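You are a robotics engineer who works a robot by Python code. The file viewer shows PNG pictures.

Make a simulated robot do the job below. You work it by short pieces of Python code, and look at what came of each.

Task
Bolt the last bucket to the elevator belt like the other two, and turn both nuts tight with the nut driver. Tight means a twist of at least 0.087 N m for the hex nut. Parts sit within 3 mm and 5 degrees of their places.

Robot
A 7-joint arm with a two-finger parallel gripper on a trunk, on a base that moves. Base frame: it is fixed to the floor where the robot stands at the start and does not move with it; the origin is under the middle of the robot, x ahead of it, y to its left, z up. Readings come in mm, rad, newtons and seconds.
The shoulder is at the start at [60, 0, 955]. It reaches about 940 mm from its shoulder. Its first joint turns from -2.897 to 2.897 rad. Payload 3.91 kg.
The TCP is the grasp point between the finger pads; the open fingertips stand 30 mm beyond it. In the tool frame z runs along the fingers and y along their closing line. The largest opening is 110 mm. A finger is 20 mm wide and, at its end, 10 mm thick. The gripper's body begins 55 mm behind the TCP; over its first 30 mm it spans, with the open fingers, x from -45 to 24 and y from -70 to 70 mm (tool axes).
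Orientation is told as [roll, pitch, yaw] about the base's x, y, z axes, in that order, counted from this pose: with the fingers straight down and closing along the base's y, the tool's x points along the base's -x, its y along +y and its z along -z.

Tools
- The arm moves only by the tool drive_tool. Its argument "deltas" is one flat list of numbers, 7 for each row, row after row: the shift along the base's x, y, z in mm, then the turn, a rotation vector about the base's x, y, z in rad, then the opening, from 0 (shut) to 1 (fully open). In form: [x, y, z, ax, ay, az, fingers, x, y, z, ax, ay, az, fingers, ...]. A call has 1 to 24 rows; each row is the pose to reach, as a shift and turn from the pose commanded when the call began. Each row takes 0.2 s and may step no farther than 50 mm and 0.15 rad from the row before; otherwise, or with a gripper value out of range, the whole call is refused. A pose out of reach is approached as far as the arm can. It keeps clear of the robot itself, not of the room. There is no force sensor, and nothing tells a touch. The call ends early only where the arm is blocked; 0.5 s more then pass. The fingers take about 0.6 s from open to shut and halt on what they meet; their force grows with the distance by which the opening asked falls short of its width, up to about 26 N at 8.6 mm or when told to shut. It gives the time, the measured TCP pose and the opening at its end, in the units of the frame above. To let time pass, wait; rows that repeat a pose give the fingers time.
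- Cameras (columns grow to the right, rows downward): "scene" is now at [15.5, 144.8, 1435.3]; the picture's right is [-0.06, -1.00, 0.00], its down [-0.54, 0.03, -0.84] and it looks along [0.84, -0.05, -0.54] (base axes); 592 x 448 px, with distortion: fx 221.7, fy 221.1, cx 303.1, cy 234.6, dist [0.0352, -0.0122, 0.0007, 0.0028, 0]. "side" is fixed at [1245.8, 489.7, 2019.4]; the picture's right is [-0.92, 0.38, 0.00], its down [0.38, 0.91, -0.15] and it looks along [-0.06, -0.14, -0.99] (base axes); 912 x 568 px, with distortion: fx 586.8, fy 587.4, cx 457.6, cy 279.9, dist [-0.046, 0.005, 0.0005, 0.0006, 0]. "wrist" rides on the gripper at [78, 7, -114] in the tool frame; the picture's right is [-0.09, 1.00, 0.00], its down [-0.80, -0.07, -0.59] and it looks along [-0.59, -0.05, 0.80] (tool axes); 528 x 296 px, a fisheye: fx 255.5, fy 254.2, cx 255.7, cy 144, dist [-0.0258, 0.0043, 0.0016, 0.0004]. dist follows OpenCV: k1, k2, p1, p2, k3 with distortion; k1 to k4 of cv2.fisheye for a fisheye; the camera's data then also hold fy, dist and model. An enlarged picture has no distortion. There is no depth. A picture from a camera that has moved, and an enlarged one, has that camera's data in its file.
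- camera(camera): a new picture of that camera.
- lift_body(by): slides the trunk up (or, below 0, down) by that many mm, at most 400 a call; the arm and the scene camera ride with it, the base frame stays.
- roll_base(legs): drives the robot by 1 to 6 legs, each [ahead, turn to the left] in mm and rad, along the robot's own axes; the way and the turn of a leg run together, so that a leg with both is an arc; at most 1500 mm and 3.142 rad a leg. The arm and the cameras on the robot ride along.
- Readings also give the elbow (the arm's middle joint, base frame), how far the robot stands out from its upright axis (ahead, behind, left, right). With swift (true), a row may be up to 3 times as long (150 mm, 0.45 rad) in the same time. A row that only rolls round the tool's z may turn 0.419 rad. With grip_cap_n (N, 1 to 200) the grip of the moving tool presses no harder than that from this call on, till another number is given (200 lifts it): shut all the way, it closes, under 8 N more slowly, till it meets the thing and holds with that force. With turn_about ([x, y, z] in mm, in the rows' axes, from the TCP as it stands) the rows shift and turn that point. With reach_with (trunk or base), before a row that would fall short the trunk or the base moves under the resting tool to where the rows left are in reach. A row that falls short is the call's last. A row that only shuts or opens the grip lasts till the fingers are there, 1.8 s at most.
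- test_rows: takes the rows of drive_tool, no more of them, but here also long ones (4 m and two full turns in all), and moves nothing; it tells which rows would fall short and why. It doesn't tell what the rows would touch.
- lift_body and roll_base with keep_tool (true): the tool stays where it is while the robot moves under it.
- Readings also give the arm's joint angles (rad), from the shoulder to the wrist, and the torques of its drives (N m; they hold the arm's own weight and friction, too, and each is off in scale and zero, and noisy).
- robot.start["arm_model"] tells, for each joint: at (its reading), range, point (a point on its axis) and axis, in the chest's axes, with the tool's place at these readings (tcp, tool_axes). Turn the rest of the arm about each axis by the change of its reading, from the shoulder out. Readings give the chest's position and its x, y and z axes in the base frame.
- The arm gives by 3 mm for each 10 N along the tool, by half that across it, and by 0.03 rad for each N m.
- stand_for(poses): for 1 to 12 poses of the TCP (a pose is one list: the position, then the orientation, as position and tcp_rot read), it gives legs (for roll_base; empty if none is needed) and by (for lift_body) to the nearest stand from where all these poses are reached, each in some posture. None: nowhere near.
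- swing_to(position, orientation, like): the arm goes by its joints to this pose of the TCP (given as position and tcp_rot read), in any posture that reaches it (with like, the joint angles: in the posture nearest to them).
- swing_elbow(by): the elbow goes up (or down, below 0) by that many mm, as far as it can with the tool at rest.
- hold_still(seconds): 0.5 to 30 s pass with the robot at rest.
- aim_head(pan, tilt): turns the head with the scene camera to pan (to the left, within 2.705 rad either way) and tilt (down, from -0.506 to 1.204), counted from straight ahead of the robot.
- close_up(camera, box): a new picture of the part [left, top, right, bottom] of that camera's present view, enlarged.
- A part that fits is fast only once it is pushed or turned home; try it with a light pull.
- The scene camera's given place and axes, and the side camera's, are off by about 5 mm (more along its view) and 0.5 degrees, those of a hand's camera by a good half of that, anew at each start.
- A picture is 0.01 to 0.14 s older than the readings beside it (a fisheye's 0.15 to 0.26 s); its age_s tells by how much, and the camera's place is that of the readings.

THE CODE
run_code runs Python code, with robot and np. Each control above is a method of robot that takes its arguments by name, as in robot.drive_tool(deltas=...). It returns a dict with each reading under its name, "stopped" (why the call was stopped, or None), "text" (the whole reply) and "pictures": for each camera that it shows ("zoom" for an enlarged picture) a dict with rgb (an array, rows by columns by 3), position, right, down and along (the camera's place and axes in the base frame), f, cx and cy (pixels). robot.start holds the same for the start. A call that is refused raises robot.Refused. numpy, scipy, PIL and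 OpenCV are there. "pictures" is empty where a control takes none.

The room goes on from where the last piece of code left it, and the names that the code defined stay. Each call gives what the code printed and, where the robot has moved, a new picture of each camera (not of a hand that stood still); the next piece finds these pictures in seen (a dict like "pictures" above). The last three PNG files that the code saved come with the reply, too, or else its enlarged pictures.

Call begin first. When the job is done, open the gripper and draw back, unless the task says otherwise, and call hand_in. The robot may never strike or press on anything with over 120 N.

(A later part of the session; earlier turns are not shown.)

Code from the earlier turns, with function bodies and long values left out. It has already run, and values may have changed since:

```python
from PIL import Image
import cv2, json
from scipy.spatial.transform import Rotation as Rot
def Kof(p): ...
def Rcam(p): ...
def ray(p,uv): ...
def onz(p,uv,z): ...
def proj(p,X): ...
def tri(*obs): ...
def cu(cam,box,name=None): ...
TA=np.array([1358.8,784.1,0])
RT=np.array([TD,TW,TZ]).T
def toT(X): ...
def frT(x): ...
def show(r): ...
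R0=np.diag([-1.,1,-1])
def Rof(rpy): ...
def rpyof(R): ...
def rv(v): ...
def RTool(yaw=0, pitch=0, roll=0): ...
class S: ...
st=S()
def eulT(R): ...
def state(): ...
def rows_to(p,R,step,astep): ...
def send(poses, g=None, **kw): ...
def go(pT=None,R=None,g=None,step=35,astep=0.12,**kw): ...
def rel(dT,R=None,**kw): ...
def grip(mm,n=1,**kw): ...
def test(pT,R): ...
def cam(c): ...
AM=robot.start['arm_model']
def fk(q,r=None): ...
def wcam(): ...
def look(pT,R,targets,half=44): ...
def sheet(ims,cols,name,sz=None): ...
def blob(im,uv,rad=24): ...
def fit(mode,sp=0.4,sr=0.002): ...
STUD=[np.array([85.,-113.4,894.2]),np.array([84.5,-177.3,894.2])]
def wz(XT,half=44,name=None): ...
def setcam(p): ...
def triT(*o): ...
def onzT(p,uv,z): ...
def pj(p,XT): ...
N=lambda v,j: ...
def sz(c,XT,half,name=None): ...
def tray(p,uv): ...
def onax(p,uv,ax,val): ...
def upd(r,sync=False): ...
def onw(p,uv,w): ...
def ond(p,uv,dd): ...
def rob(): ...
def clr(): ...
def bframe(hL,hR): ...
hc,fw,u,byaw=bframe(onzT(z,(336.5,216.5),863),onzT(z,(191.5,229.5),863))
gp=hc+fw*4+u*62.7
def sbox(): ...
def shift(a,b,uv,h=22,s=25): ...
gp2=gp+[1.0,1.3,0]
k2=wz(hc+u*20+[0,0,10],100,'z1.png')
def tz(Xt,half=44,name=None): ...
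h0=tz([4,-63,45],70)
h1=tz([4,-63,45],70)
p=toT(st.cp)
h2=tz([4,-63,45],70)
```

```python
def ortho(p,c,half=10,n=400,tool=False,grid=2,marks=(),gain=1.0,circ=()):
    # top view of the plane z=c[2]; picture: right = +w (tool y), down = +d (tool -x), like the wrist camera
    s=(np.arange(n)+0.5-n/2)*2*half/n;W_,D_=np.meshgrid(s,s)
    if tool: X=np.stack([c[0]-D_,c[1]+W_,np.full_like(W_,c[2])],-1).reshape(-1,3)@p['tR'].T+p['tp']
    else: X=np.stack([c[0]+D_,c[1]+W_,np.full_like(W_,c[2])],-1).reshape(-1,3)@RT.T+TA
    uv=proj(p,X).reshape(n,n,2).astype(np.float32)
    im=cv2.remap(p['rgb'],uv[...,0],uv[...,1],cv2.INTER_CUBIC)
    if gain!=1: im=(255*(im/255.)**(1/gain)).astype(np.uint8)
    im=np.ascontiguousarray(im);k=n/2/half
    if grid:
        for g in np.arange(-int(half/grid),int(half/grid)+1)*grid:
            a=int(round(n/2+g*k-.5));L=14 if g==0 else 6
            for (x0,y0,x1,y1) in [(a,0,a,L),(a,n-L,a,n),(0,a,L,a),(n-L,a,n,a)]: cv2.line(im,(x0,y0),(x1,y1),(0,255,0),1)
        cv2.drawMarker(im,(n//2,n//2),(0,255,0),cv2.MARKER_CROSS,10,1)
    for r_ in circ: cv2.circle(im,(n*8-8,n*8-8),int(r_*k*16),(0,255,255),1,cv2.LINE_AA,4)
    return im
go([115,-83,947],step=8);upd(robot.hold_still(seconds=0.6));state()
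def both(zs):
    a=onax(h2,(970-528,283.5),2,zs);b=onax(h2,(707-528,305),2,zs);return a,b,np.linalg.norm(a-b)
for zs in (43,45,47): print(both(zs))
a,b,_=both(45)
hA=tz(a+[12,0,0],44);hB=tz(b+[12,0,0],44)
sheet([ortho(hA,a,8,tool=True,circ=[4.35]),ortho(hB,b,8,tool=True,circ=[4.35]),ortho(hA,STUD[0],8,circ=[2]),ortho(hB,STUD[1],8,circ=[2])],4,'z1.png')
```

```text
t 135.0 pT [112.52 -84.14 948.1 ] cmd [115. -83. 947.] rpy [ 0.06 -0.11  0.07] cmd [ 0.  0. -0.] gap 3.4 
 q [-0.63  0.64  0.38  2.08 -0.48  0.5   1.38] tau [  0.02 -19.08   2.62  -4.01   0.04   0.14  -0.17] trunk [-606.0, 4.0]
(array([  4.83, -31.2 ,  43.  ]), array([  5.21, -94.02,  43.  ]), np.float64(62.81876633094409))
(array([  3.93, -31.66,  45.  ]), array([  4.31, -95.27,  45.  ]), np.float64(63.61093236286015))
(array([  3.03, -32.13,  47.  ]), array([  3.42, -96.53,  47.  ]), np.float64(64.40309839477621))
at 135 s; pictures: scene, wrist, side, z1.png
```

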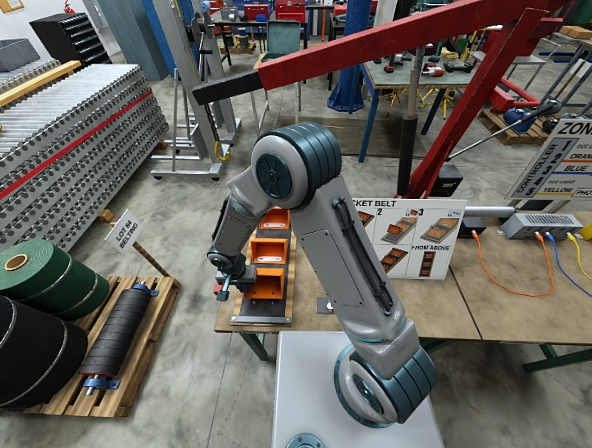

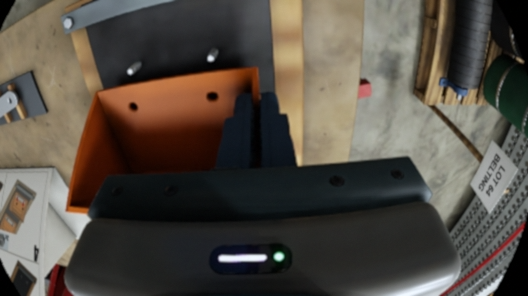

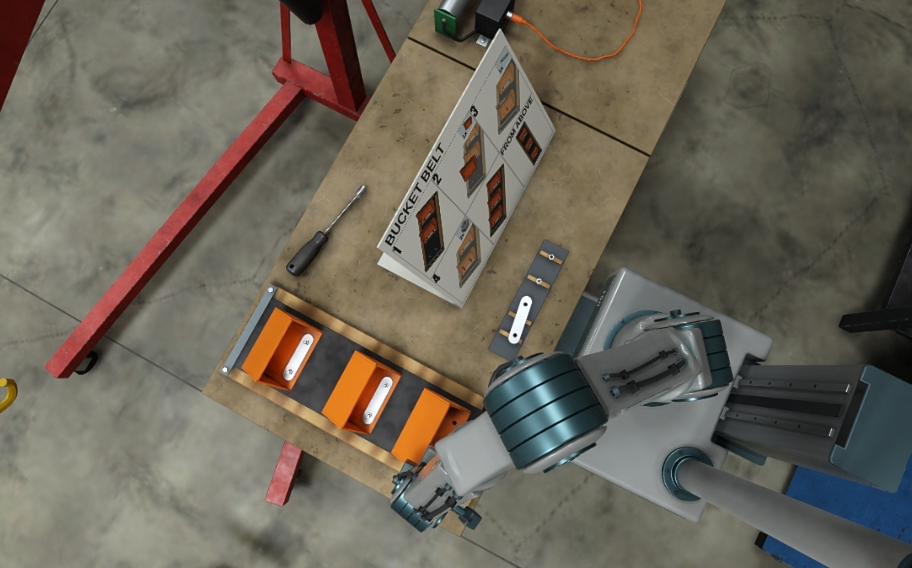

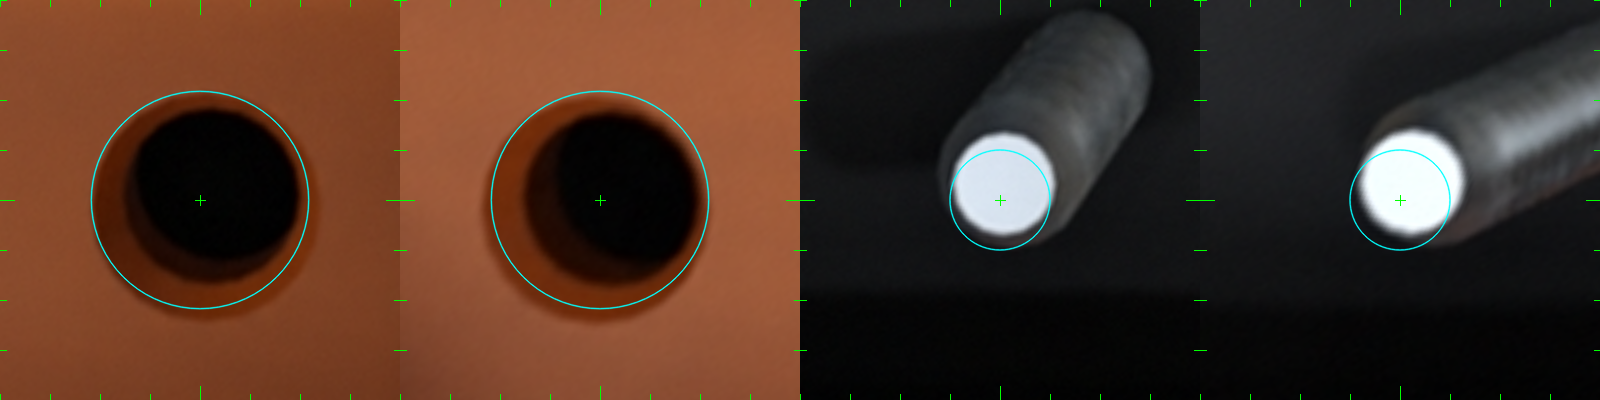

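```python
HT=[np.array([3.63,-31.5,45]),np.array([3.96,-95.47,45])]
Sx=[np.array([84.6,-113.45]),np.array([84.07,-177.4])]
Rn=RTool(-0.22)
tRn=Rn@st.cR.T@hA['tR']
cur=np.mean([toT(hA['tp']+tRn@h)[:2] for h in HT],0)
d=np.mean(Sx,0)-cur;print(d,[toT(hA['tp']+tRn@h)[:2]+d for h in HT])
rel([d[0],d[1],0],Rn,step=6)
rel([0,0,-4],step=2);upd(robot.hold_still(seconds=0.6));state()
def holes(name=None):
    ps=[tz(h,44) for h in HT]
    ims=[ortho(p,h,8,tool=True,circ=[4.5],gain=1.5) for p,h in zip(ps,HT)]+[ortho(p,h+[0,0,4],8,tool=True,circ=[2],gain=1.5) for p,h in zip(ps,HT)]
    if name: sheet(ims,4,name)
    return ims
holes('z1.png');
```

```text
[-25.47   1.6 ] [array([  84.6 , -113.44]), array([  84.07, -177.41])]
t 137.8 pT [ 88.68 -81.96 943.9 ] cmd [ 89.53 -81.4  943.  ] rpy [ 0.06 -0.11  0.07] cmd [ 0.    0.   -0.22] gap 3.4 
 q [-0.69  0.63  0.36  2.12 -0.48  0.47  1.44] tau [  0.05 -19.     2.21  -3.83   0.02   0.14  -0.17] trunk [-606.0, 4.0]
at 138 s; pictures: scene, wrist, side, z1.png
```

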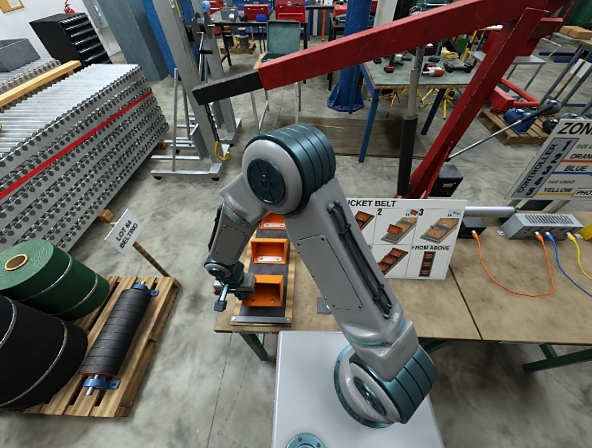

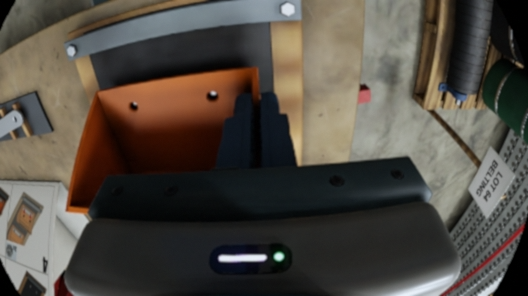

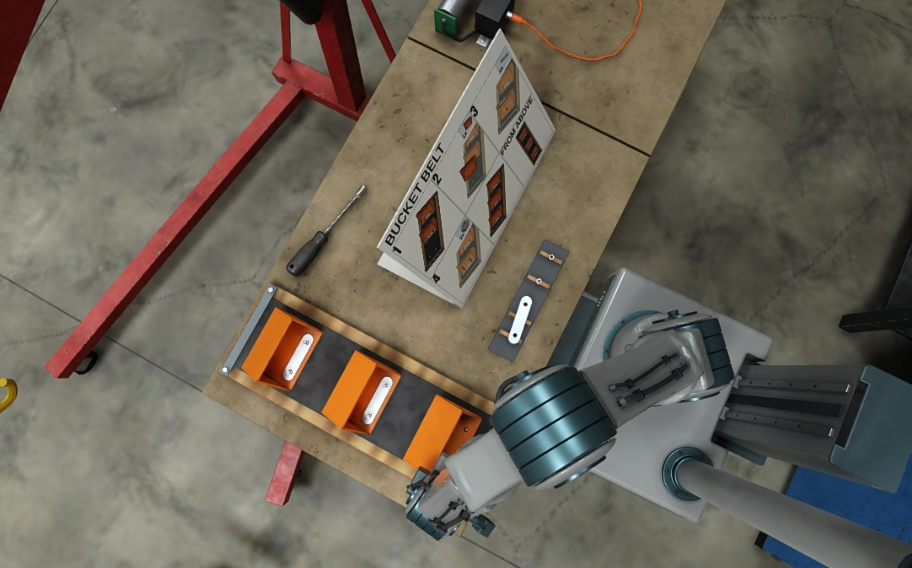

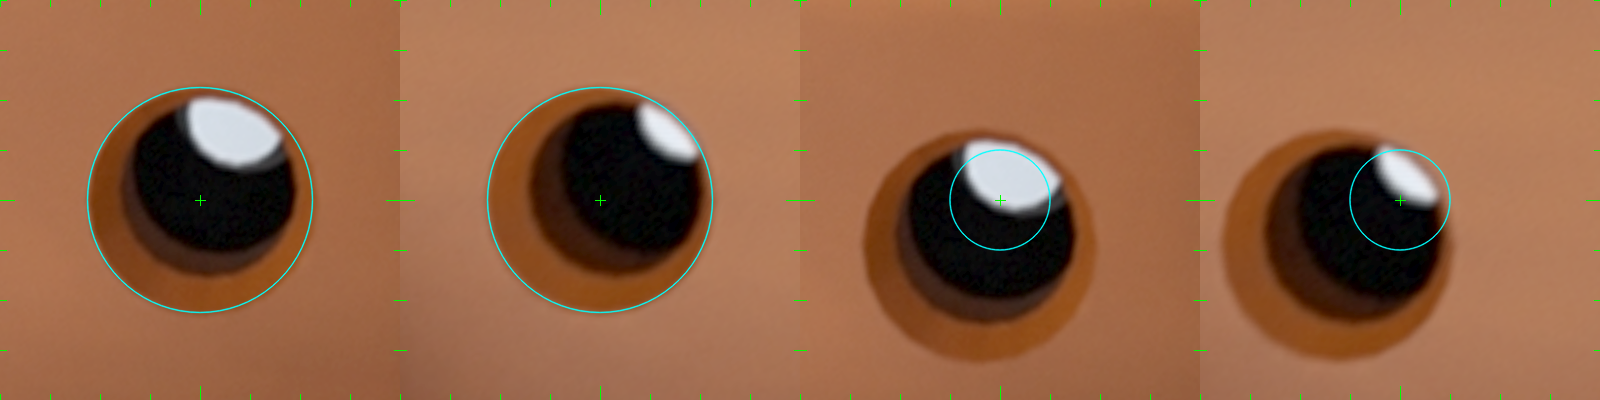

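```python
rel([-0.9,0.2,0]);rel([0,0,-2],step=1);upd(robot.hold_still(seconds=0.5));state();i1=holes()
rel([0,0,-3],step=1);upd(robot.hold_still(seconds=0.5));state();i2=holes()
sheet(i1+i2,4,'z1.png')
```

```text
t 139.6 pT [ 87.87 -82.46 942.7 ] cmd [ 88.63 -81.2  941.  ] rpy [ 0.06 -0.11  0.07] cmd [ 0.    0.   -0.22] gap 3.4 
 q [-0.69  0.63  0.35  2.12 -0.48  0.46  1.45] tau [ -0.18 -18.89   2.29  -3.87   0.08   0.15  -0.12] trunk [-606.0, 4.0]
t 140.9 pT [ 88.38 -83.41 938.4 ] cmd [ 88.63 -81.2  938.  ] rpy [ 0.11 -0.11  0.13] cmd [ 0.    0.   -0.22] gap 3.4 
 q [-0.7   0.64  0.35  2.12 -0.49  0.45  1.45] tau [  0.34 -17.94   2.33  -3.56   0.16   0.36  -0.19] trunk [-606.0, 4.0]
at 141 s; pictures: scene, wrist, side, z1.png
```

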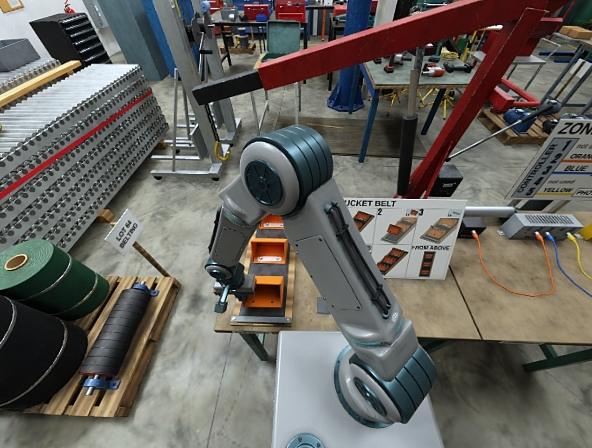

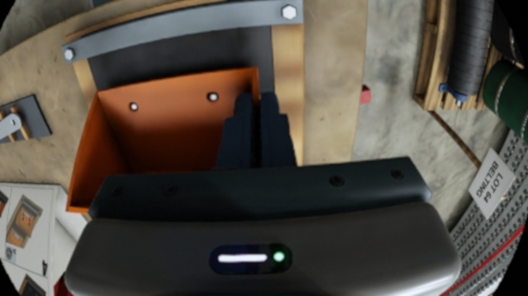

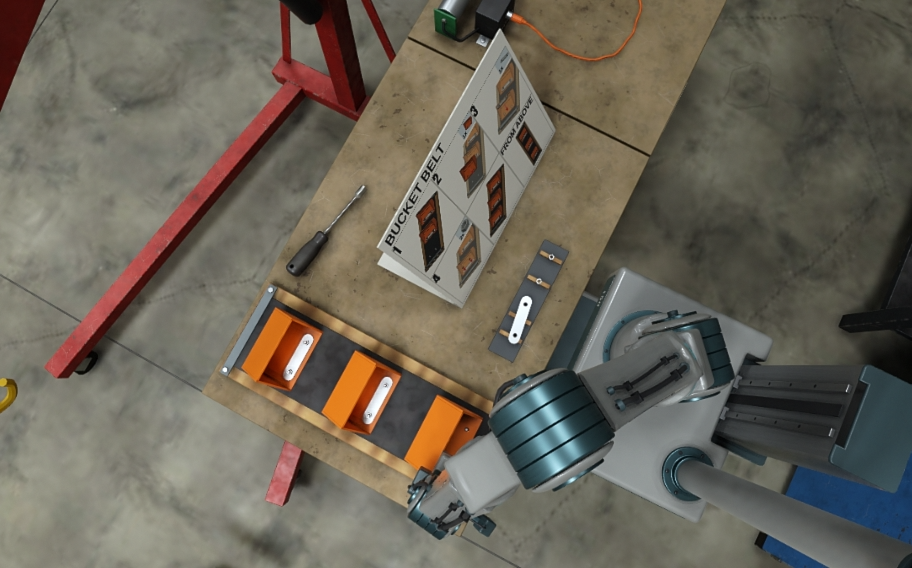

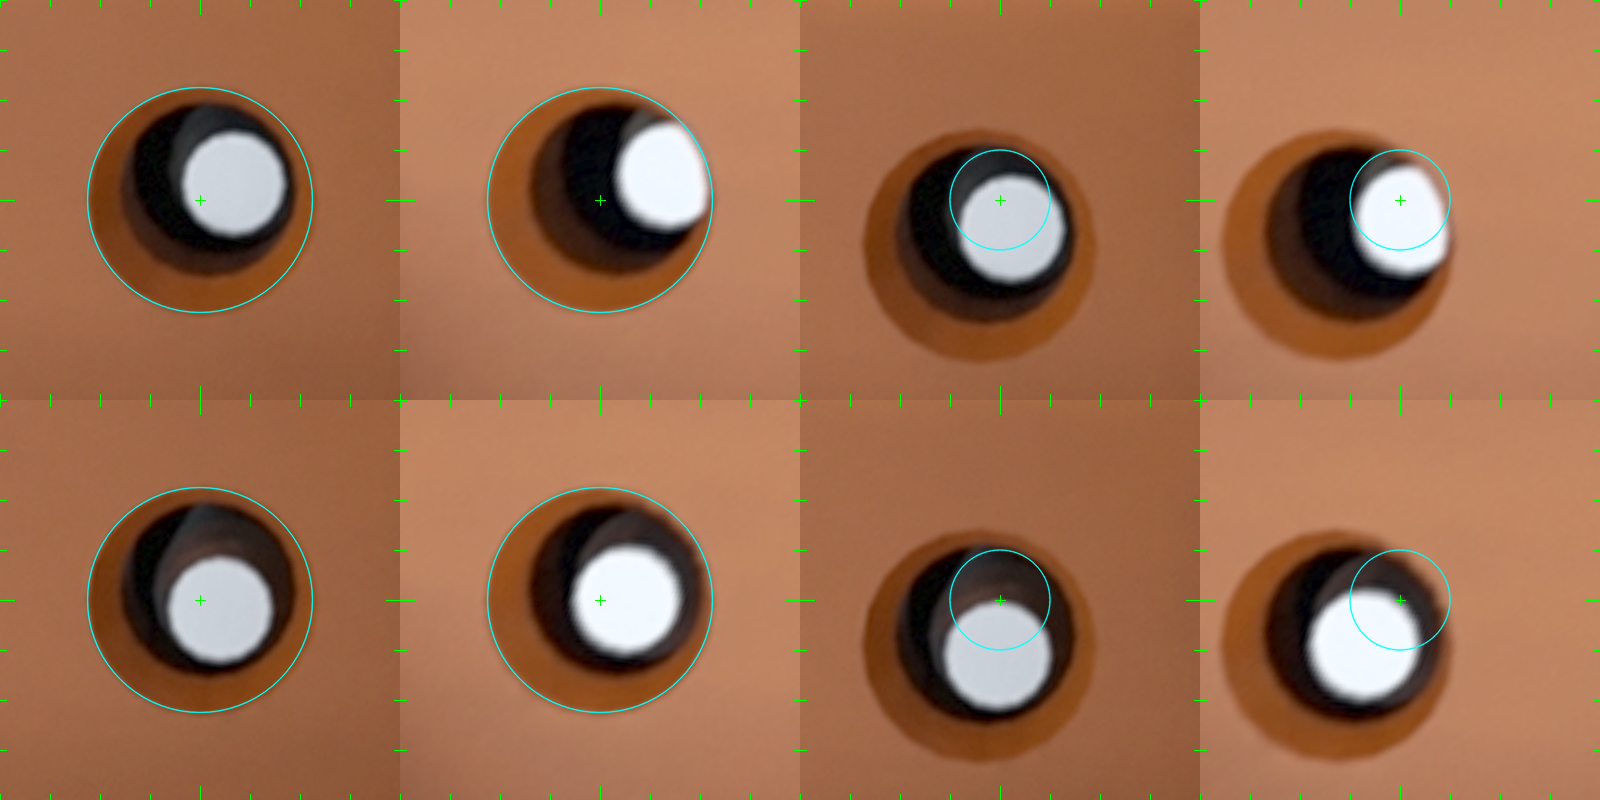

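```python
def jac(q):
    P,_=fk(q);C=np.array(st.r['chest axes']).T;T=np.eye(3);J=np.zeros((6,7))
    for i in range(7):
        a=np.array(AM['axis'][i]);a/=np.linalg.norm(a);w=C@T@a
        J[:3,i]=np.cross(w,(P[7]-P[i])/1000);J[3:,i]=w;T=T@rv(a*(q[i]-AM['at'][i]))
    return J
def tauavg(n=8):
    return np.mean([robot.camera(camera='wrist')['joint torques'] for _ in range(n)],0) if 'joint torques' in robot.camera(camera='wrist') else np.mean([robot.hold_still(seconds=0.5)['joint torques'] for _ in range(n)],0)
print(robot.camera(camera='wrist').keys())
rel([0.5,0.6,0])
for k in range(6):
    rel([0,0,-2.5],step=1.3);print(toT(st.cp)[2].round(1),toT(st.p)-toT(st.cp),st.tau)
    if st.tau[1]>-14: break
holes('z1.png');
```

```text
dict_keys(['stopped', 'text', 'taken', 'pictures'])
935.5 [-0.4  -1.14  1.8 ] [ -0.14 -19.7    2.74  -3.46   0.26  -0.07  -0.12]
933.0 [-0.95 -0.55  1.1 ] [ -0.74 -18.57   2.62  -3.64   0.1   -0.02  -0.1 ]
930.5 [-1.72  0.09  0.  ] [ -1.04 -19.23   3.05  -3.21   0.2   -0.09  -0.09]
928.0 [-0.17  0.23  0.4 ] [ -0.98 -19.48   2.61  -4.     0.06  -0.07  -0.11]
925.5 [-1.18 -0.36  1.6 ] [  0.16 -18.49   2.76  -3.97   0.21  -0.1   -0.17]
923.0 [-1.26 -0.29  2.6 ] [ -0.39 -17.33   2.83  -3.49   0.25  -0.23  -0.12]
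at 146 s; pictures: scene, wrist, side, z1.png
```

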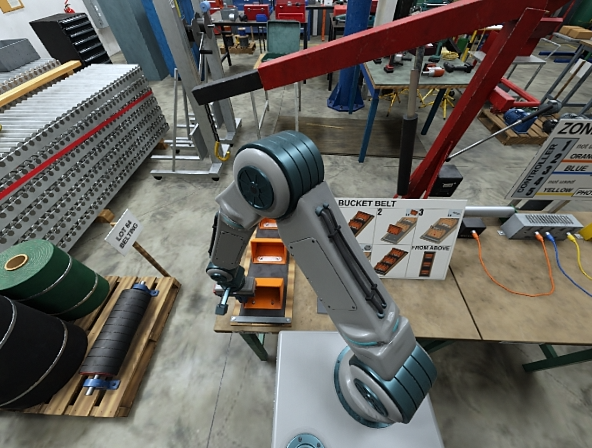

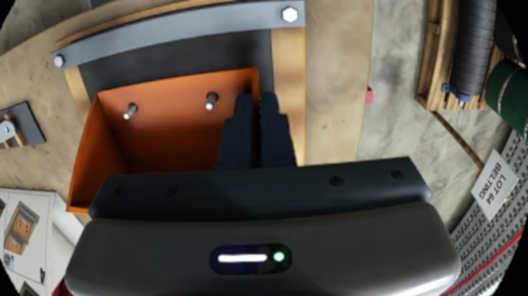

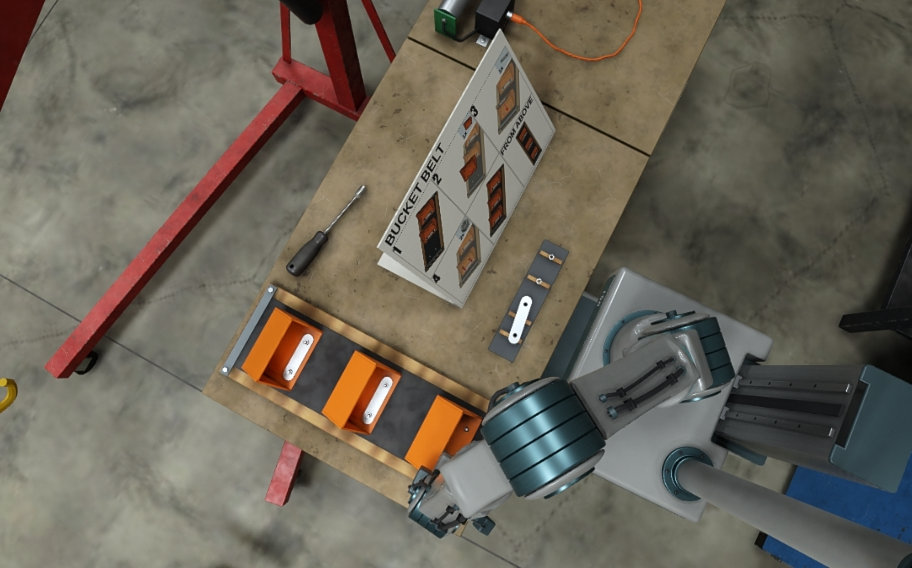

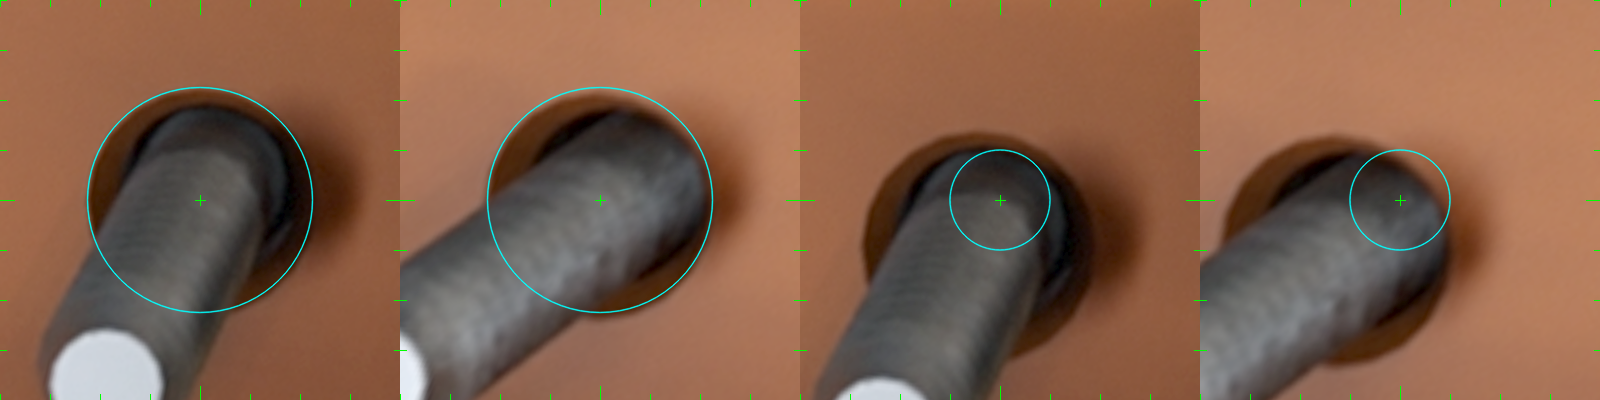

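```python
def tipA():
    p=tz(HT[0],44);uv=proj(p,p['tp']+p['tR']@(HT[0]+[-7.4,-3.7,0]));b,n=blob(p['rgb'],uv,30);return onax(p,b,2,45)-HT[0]
print(tipA())
for k in range(2):
    rel([0,0,-1]);upd(robot.hold_still(seconds=0.5));print(toT(st.cp)[2].round(1),toT(st.p)-toT(st.cp),st.tau,tipA())
```

```text
[-7.4  -3.75  0.  ]
922.0 [-1.26 -0.29  3.6 ] [ -0.01 -16.52   2.72  -2.92   0.22  -0.22  -0.22] [-7.45 -3.8   0.  ]
921.0 [-1.26 -0.29  4.6 ] [ -0.54 -15.67   1.93  -2.61   0.08  -0.28  -0.12] [-7.45 -3.8   0.  ]
at 148 s; pictures: scene, wrist, side, 227_zoom.png, 230_zoom.png, 233_zoom.png
```

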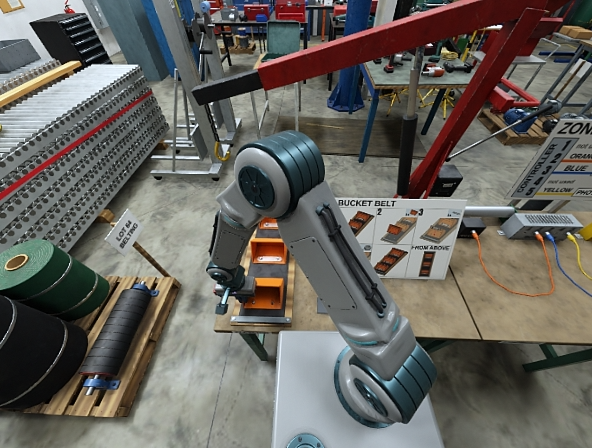

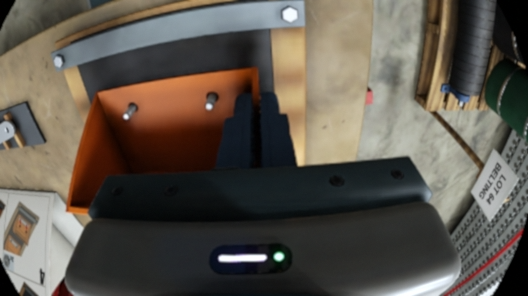

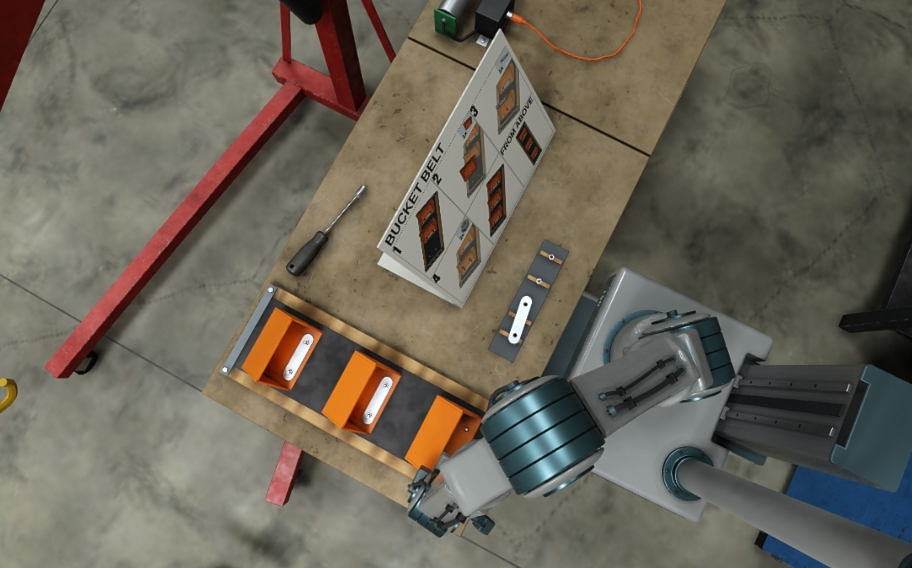

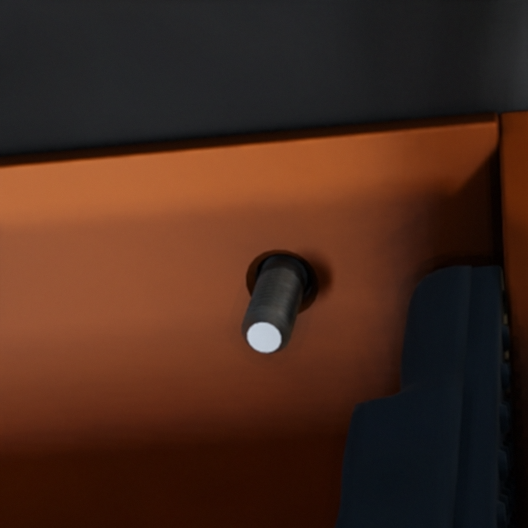

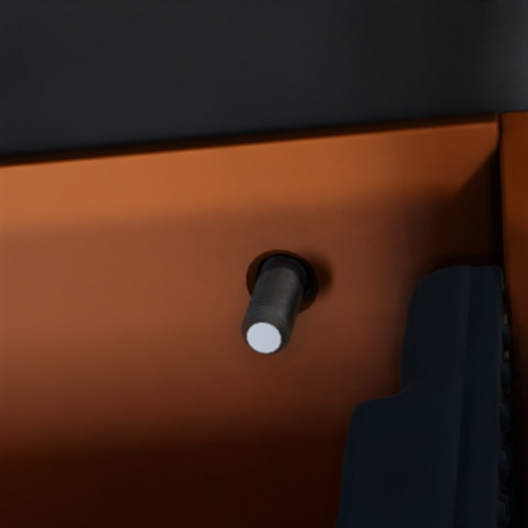

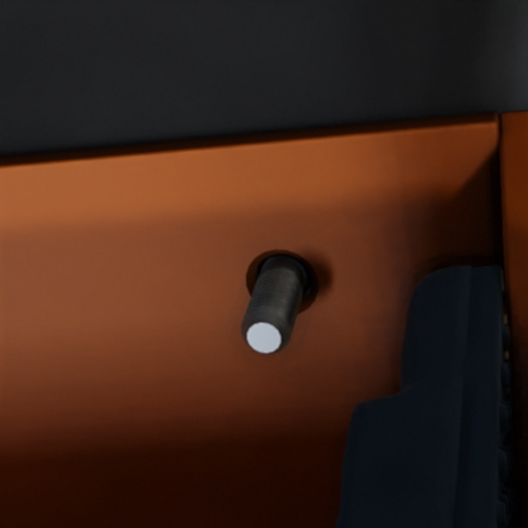

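```python
rel([0,0,2.5]);grip(18,3)
rel([-2,0,25],step=6);rel([-10,0,80],step=20)
go([85,-250,1100],RTool(0),g=40/110)
upd(robot.roll_base(legs=[[-190,0]]),True);rob()
def resync(n=5):
    # average the pose noise out of the tracked command
    e=[];a=[]
    for d in [(6,0,0),(-6,6,0),(-6,-6,4),(6,-6,-4),(0,6,4),(0,0,-4)]:
        rel(d);e.append(st.p-st.cp);a.append(Rot.from_matrix(st.R@st.cR.T).as_rotvec())
    st.cp=st.cp+np.mean(e,0);st.cR=rv(np.mean(a,0))@st.cR;print('resync',np.mean(e,0)@RT,np.degrees(np.mean(a,0)),np.std(e,0))
resync()
c1=cu('side',[380,370,500,490],'z1.png')
m1=look([60,-146,1010],RTool(0),[[85,-146,890]],70)
Image.fromarray(m1['z'][0]['rgb']).save('z2.png');state()
```

```text
robot [-388.38 -449.56    0.  ] 1.1621085163146105 arm [[-326.32 -446.81 1160.88]
 [-308.79 -424.48 1541.71]
 [-107.38 -256.67 1306.78]]
resync [-0.49 -0.25  0.68] [ 0.1  -0.07 -0.07] [0.37 0.89 0.59]
t 161.9 pT [  59.09 -145.97 1010.4 ] cmd [  60. -146. 1010.] rpy [ 0.06 -0.17 -0.1 ] cmd [ 0.  0. -0.] gap 39.7 
 q [-0.34  0.6   0.38  1.87 -0.32  0.72  0.93] tau [ -0.51 -18.82   2.02  -5.54  -0.04  -0.01  -0.14] trunk [-605.0, 5.0]
at 162 s; pictures: scene, wrist, side, z1.png, z2.png
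```

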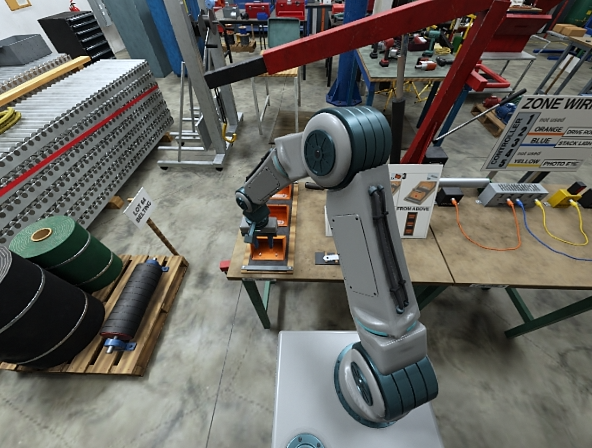

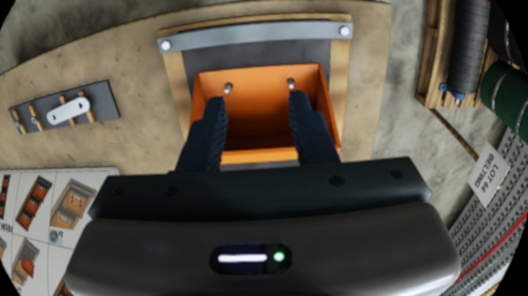

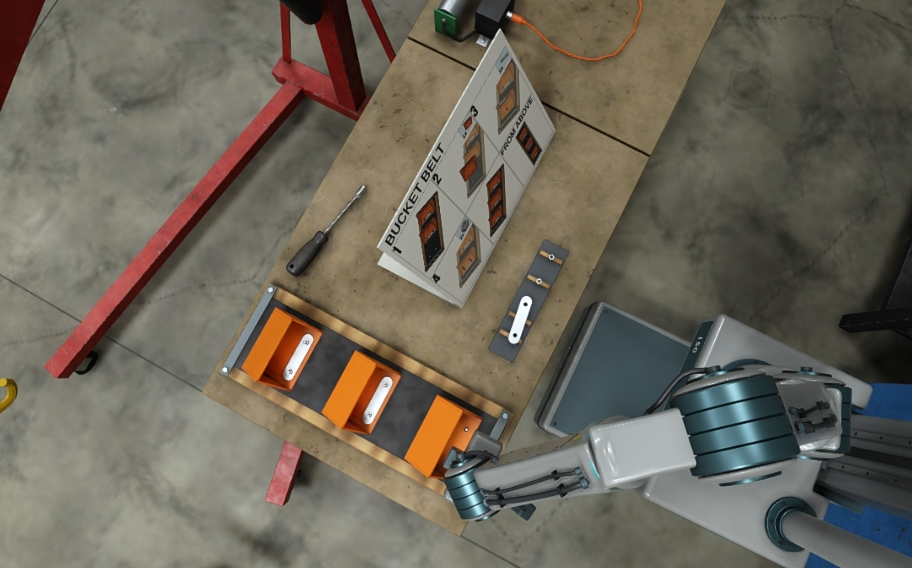

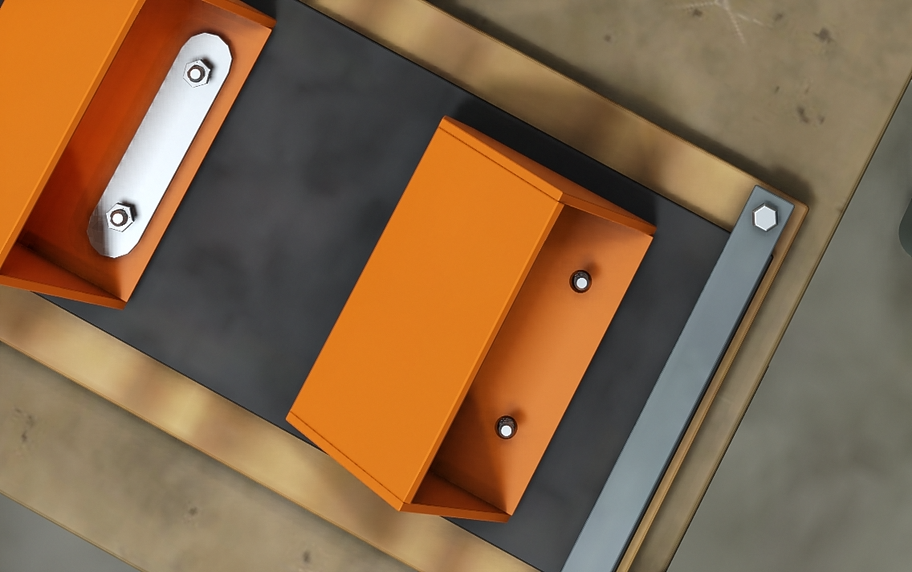

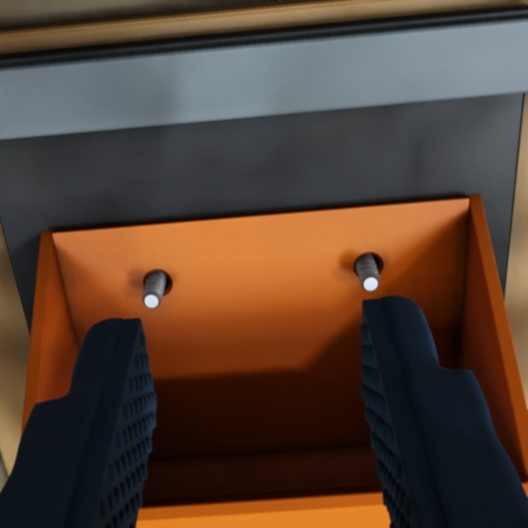

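```python
go([80,-250,1040],RTool(40))
go([85,-398,1000],RTool(98))
s_1=look([85.2,-398,935],RTool(98),[[87,-411,877]],70);state()
p=s_1['z'][0]
sheet([ortho(p,[87,-411,877],60,n=720,grid=10),ortho(p,[87,-411,872],60,n=720,grid=10)],2,'z1.png')
Image.fromarray(p['rgb']).save('z2.png')
```

```text
t 167.5 pT [  84.16 -399.66  934.8 ] cmd [  85.2 -398.   935. ] rpy [ 0.    0.06 98.28] cmd [ 0.  0. 98.] gap 39.7 
 q [ 0.43  0.71  0.62  2.15 -0.84  0.54 -0.85] tau [ -0.04 -18.43   3.94  -3.02   0.09   0.1   -0.15] trunk [-605.0, 5.0]
at 167 s; pictures: scene, wrist, side, z1.png, z2.png
```

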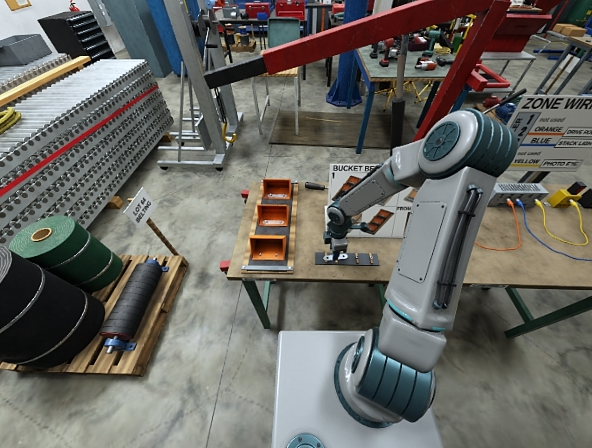

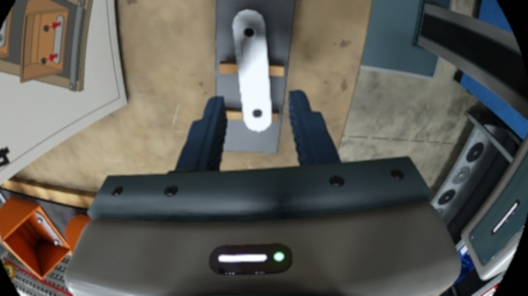

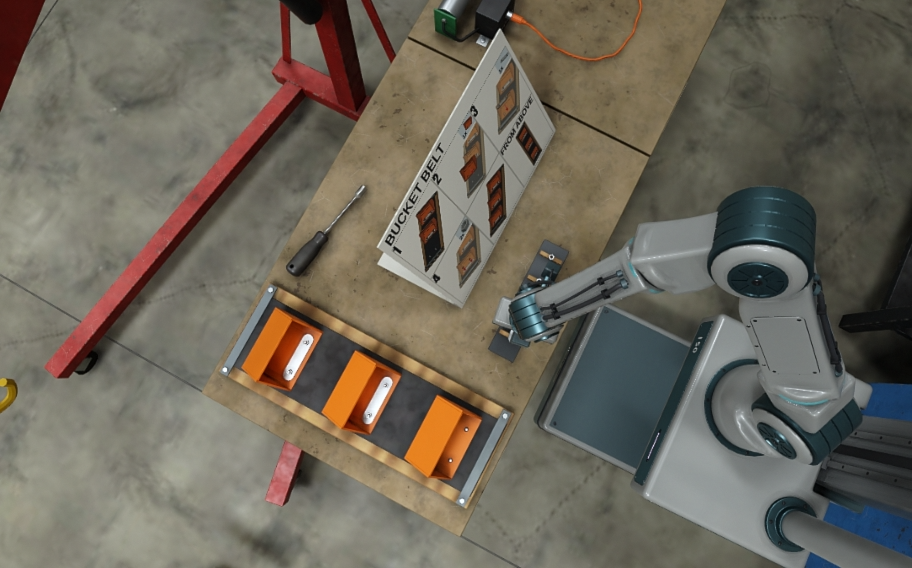

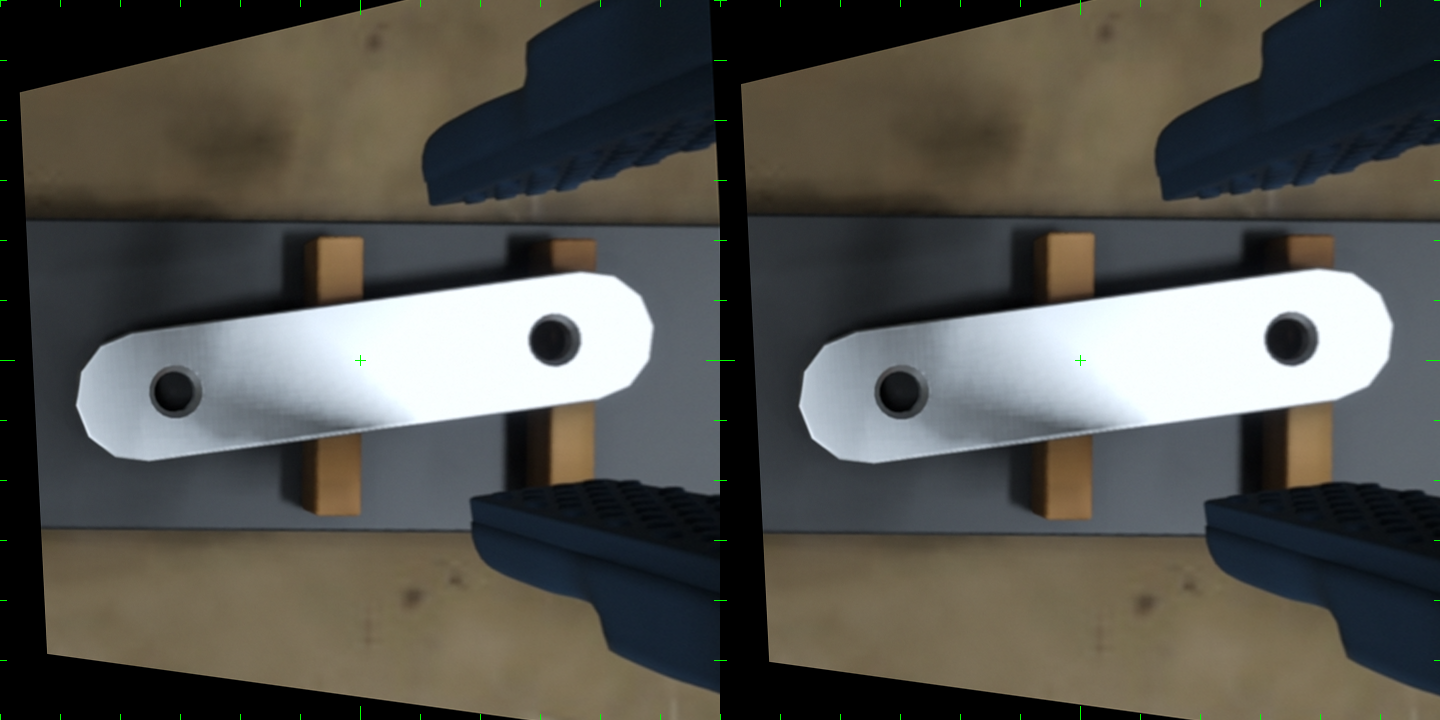

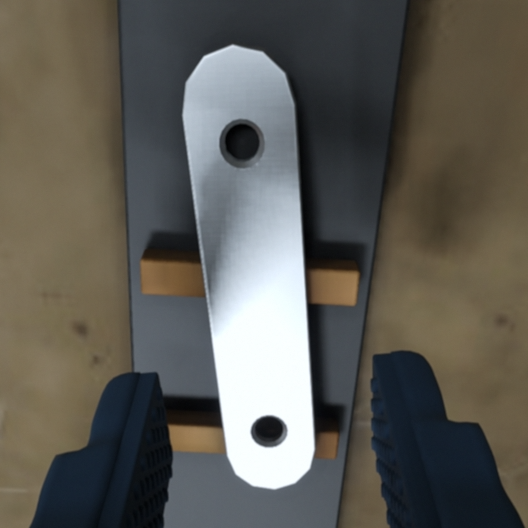

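```python
go([85.7,-394,915],RTool(97.7),g=34/110,step=8)
go([85.7,-394,900.5],step=4);upd(robot.hold_still(seconds=0.5));state()
a=tz([16,0,24],70)
grip(26);grip(0,2,grip_cap_n=20);upd(robot.hold_still(seconds=0.5));state()
b=tz([16,0,24],70)
rel([0,0,15],step=4);upd(robot.hold_still(seconds=0.5));state()
c=tz([16,0,24],70)
sheet([a['rgb'],b['rgb'],c['rgb']],3,'z1.png')
```

```text
t 170.0 pT [  85.12 -395.38  900.5 ] cmd [  85.7 -394.   900.5] rpy [ 0.06  0.17 97.82] cmd [ 0.   0.  97.7] gap 33.6 
 q [ 0.35  0.78  0.54  2.13 -0.91  0.48 -0.78] tau [ -0.01 -19.28   3.74  -2.59   0.09   0.07  -0.18] trunk [-605.0, 5.0]
t 171.9 pT [  84.61 -395.21  900.3 ] cmd [  85.7 -394.   900.5] rpy [ 0.17  0.17 97.82] cmd [ 0.   0.  97.7] gap 21.1 
 q [ 0.35  0.78  0.54  2.13 -0.91  0.47 -0.78] tau [ -0.02 -18.55   3.71  -2.34   0.13   0.14  -0.19] trunk [-605.0, 5.0]
t 173.6 pT [  85.12 -394.6   916.2 ] cmd [  85.7 -394.   915.5] rpy [ 0.11  0.17 97.76] cmd [ 0.   0.  97.7] gap 21.1 
 q [ 0.38  0.75  0.57  2.14 -0.88  0.5  -0.81] tau [ -0.05 -18.74   3.74  -2.82   0.05   0.06  -0.15] trunk [-605.0, 5.0]
at 174 s; pictures: scene, wrist, side, z1.png
```

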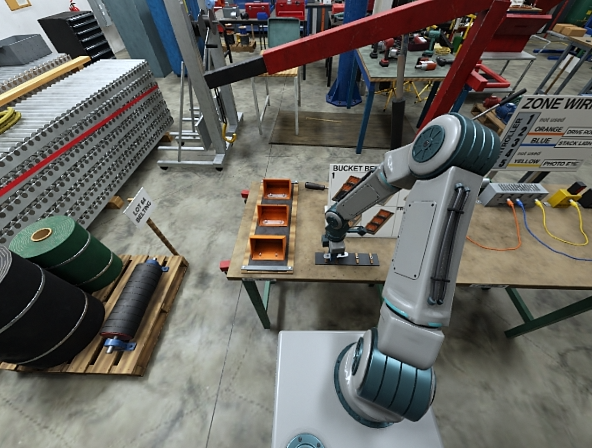

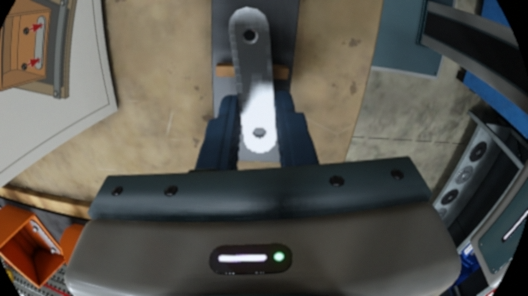

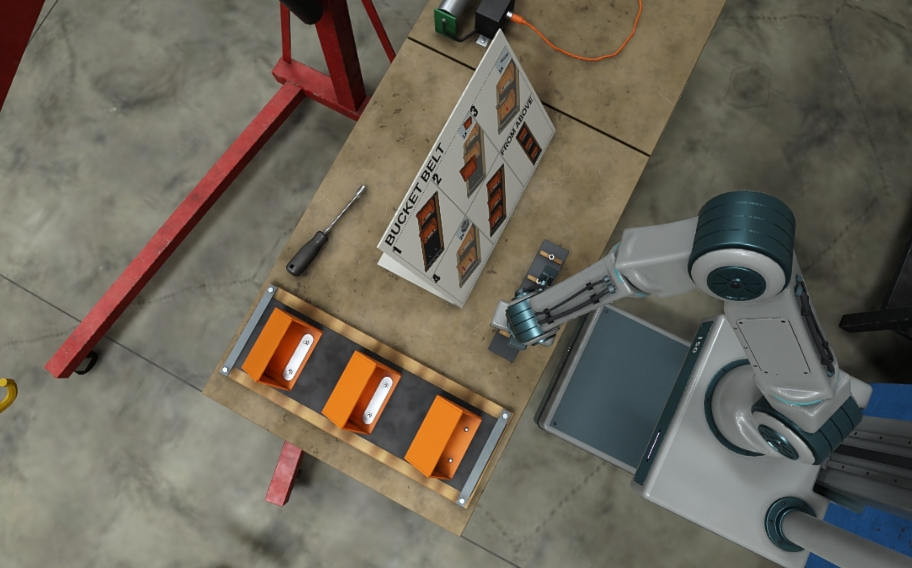

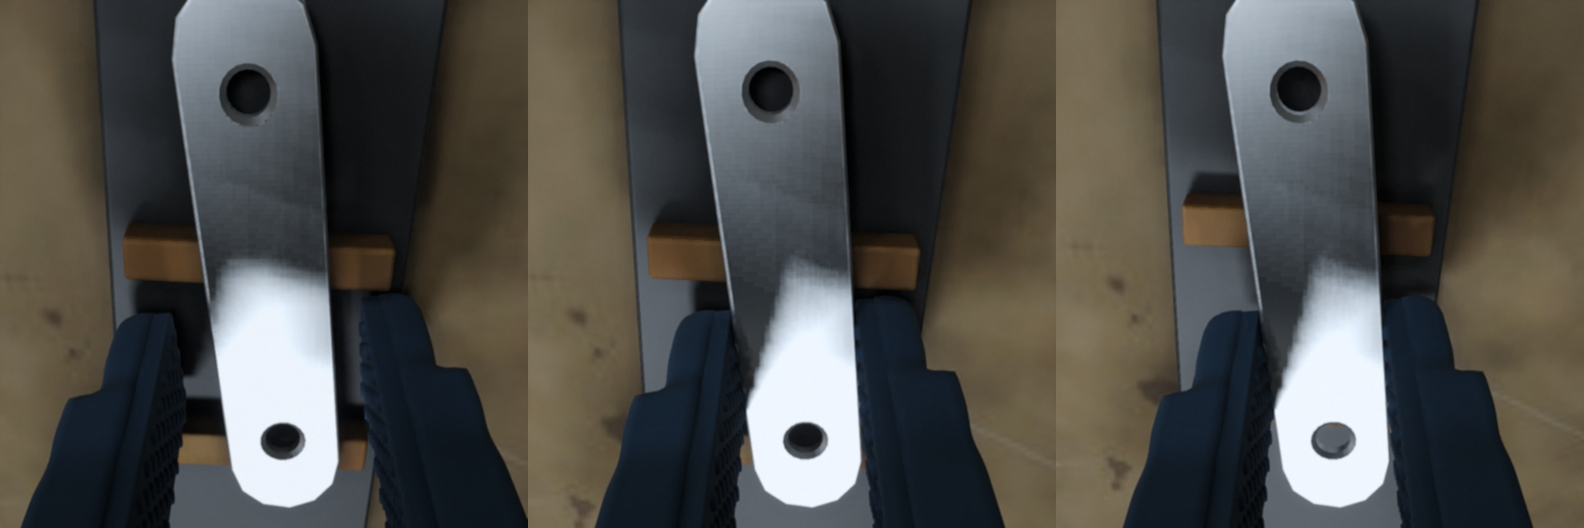

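```python
def both(p,ua,ub,zs):
    a=onax(p,ua,2,zs);b=onax(p,ub,2,zs);return a,b,np.linalg.norm(a-b)
for zs in (23,24,25): print(both(c,(1298.5-1056,92),(1333.5-1056,440.5),zs))
HT=list(both(c,(1298.5-1056,92),(1333.5-1056,440.5),24.3)[:2])
def Rtilt(yaw,tilt,side=0): return RT@rv([0,-np.radians(tilt),0])@rv([np.radians(side),0,0])@rv([0,0,np.radians(yaw)])@R0
def tcp_for(Xt,XT,R): return np.array(XT,float)-RT.T@R@np.array(Xt,float)
Rs_=Rtilt(89.5,9)
SC=(STUD[0]+STUD[1])/2;HC=(HT[0]+HT[1])/2
rel([0,0,120],step=25)
go(tcp_for(HC,SC+[-30,0,130],Rs_),Rs_,step=25)
go(tcp_for(HC,SC+[-22,0,50],Rs_),step=15)
go(tcp_for(HC,SC+[-18,0,12],Rs_),step=8);upd(robot.hold_still(seconds=0.6));state()
pa=tz(HT[0]+[0,-9,0],44);pb=tz(HT[1]+[0,-9,0],44)
sheet([ortho(pa,HT[0],8,tool=True,circ=[4.4]),ortho(pb,HT[1],8,tool=True,circ=[4.4]),ortho(pa,STUD[1],8,circ=[2]),ortho(pb,STUD[0],8,circ=[2])],4,'z1.png')
tz(HC,80,'z2.png');
```

```text
(array([48.23, -0.22, 23.  ]), array([-15.33,  -0.25,  23.  ]), np.float64(63.560843369801916))
(array([48.02, -0.27, 24.  ]), array([-16.  ,  -0.29,  24.  ]), np.float64(64.01943531330699))
(array([47.82, -0.31, 25.  ]), array([-16.66,  -0.33,  25.  ]), np.float64(64.47802725681204))
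t 181.3 pT [  63.27 -129.26  929.9 ] cmd [  62.8  -129.46  930.18] rpy [-9.17 -0.23 89.74] cmd [-9.   -0.08 89.51] gap 21.1 
 q [-0.3   0.79  0.51  1.93 -0.95  0.57 -0.05] tau [ -0.03 -21.39   3.84  -4.04  -0.05   0.11  -0.2 ] trunk [-605.0, 5.0]
at 181 s; pictures: scene, wrist, side, z1.png, z2.png
```

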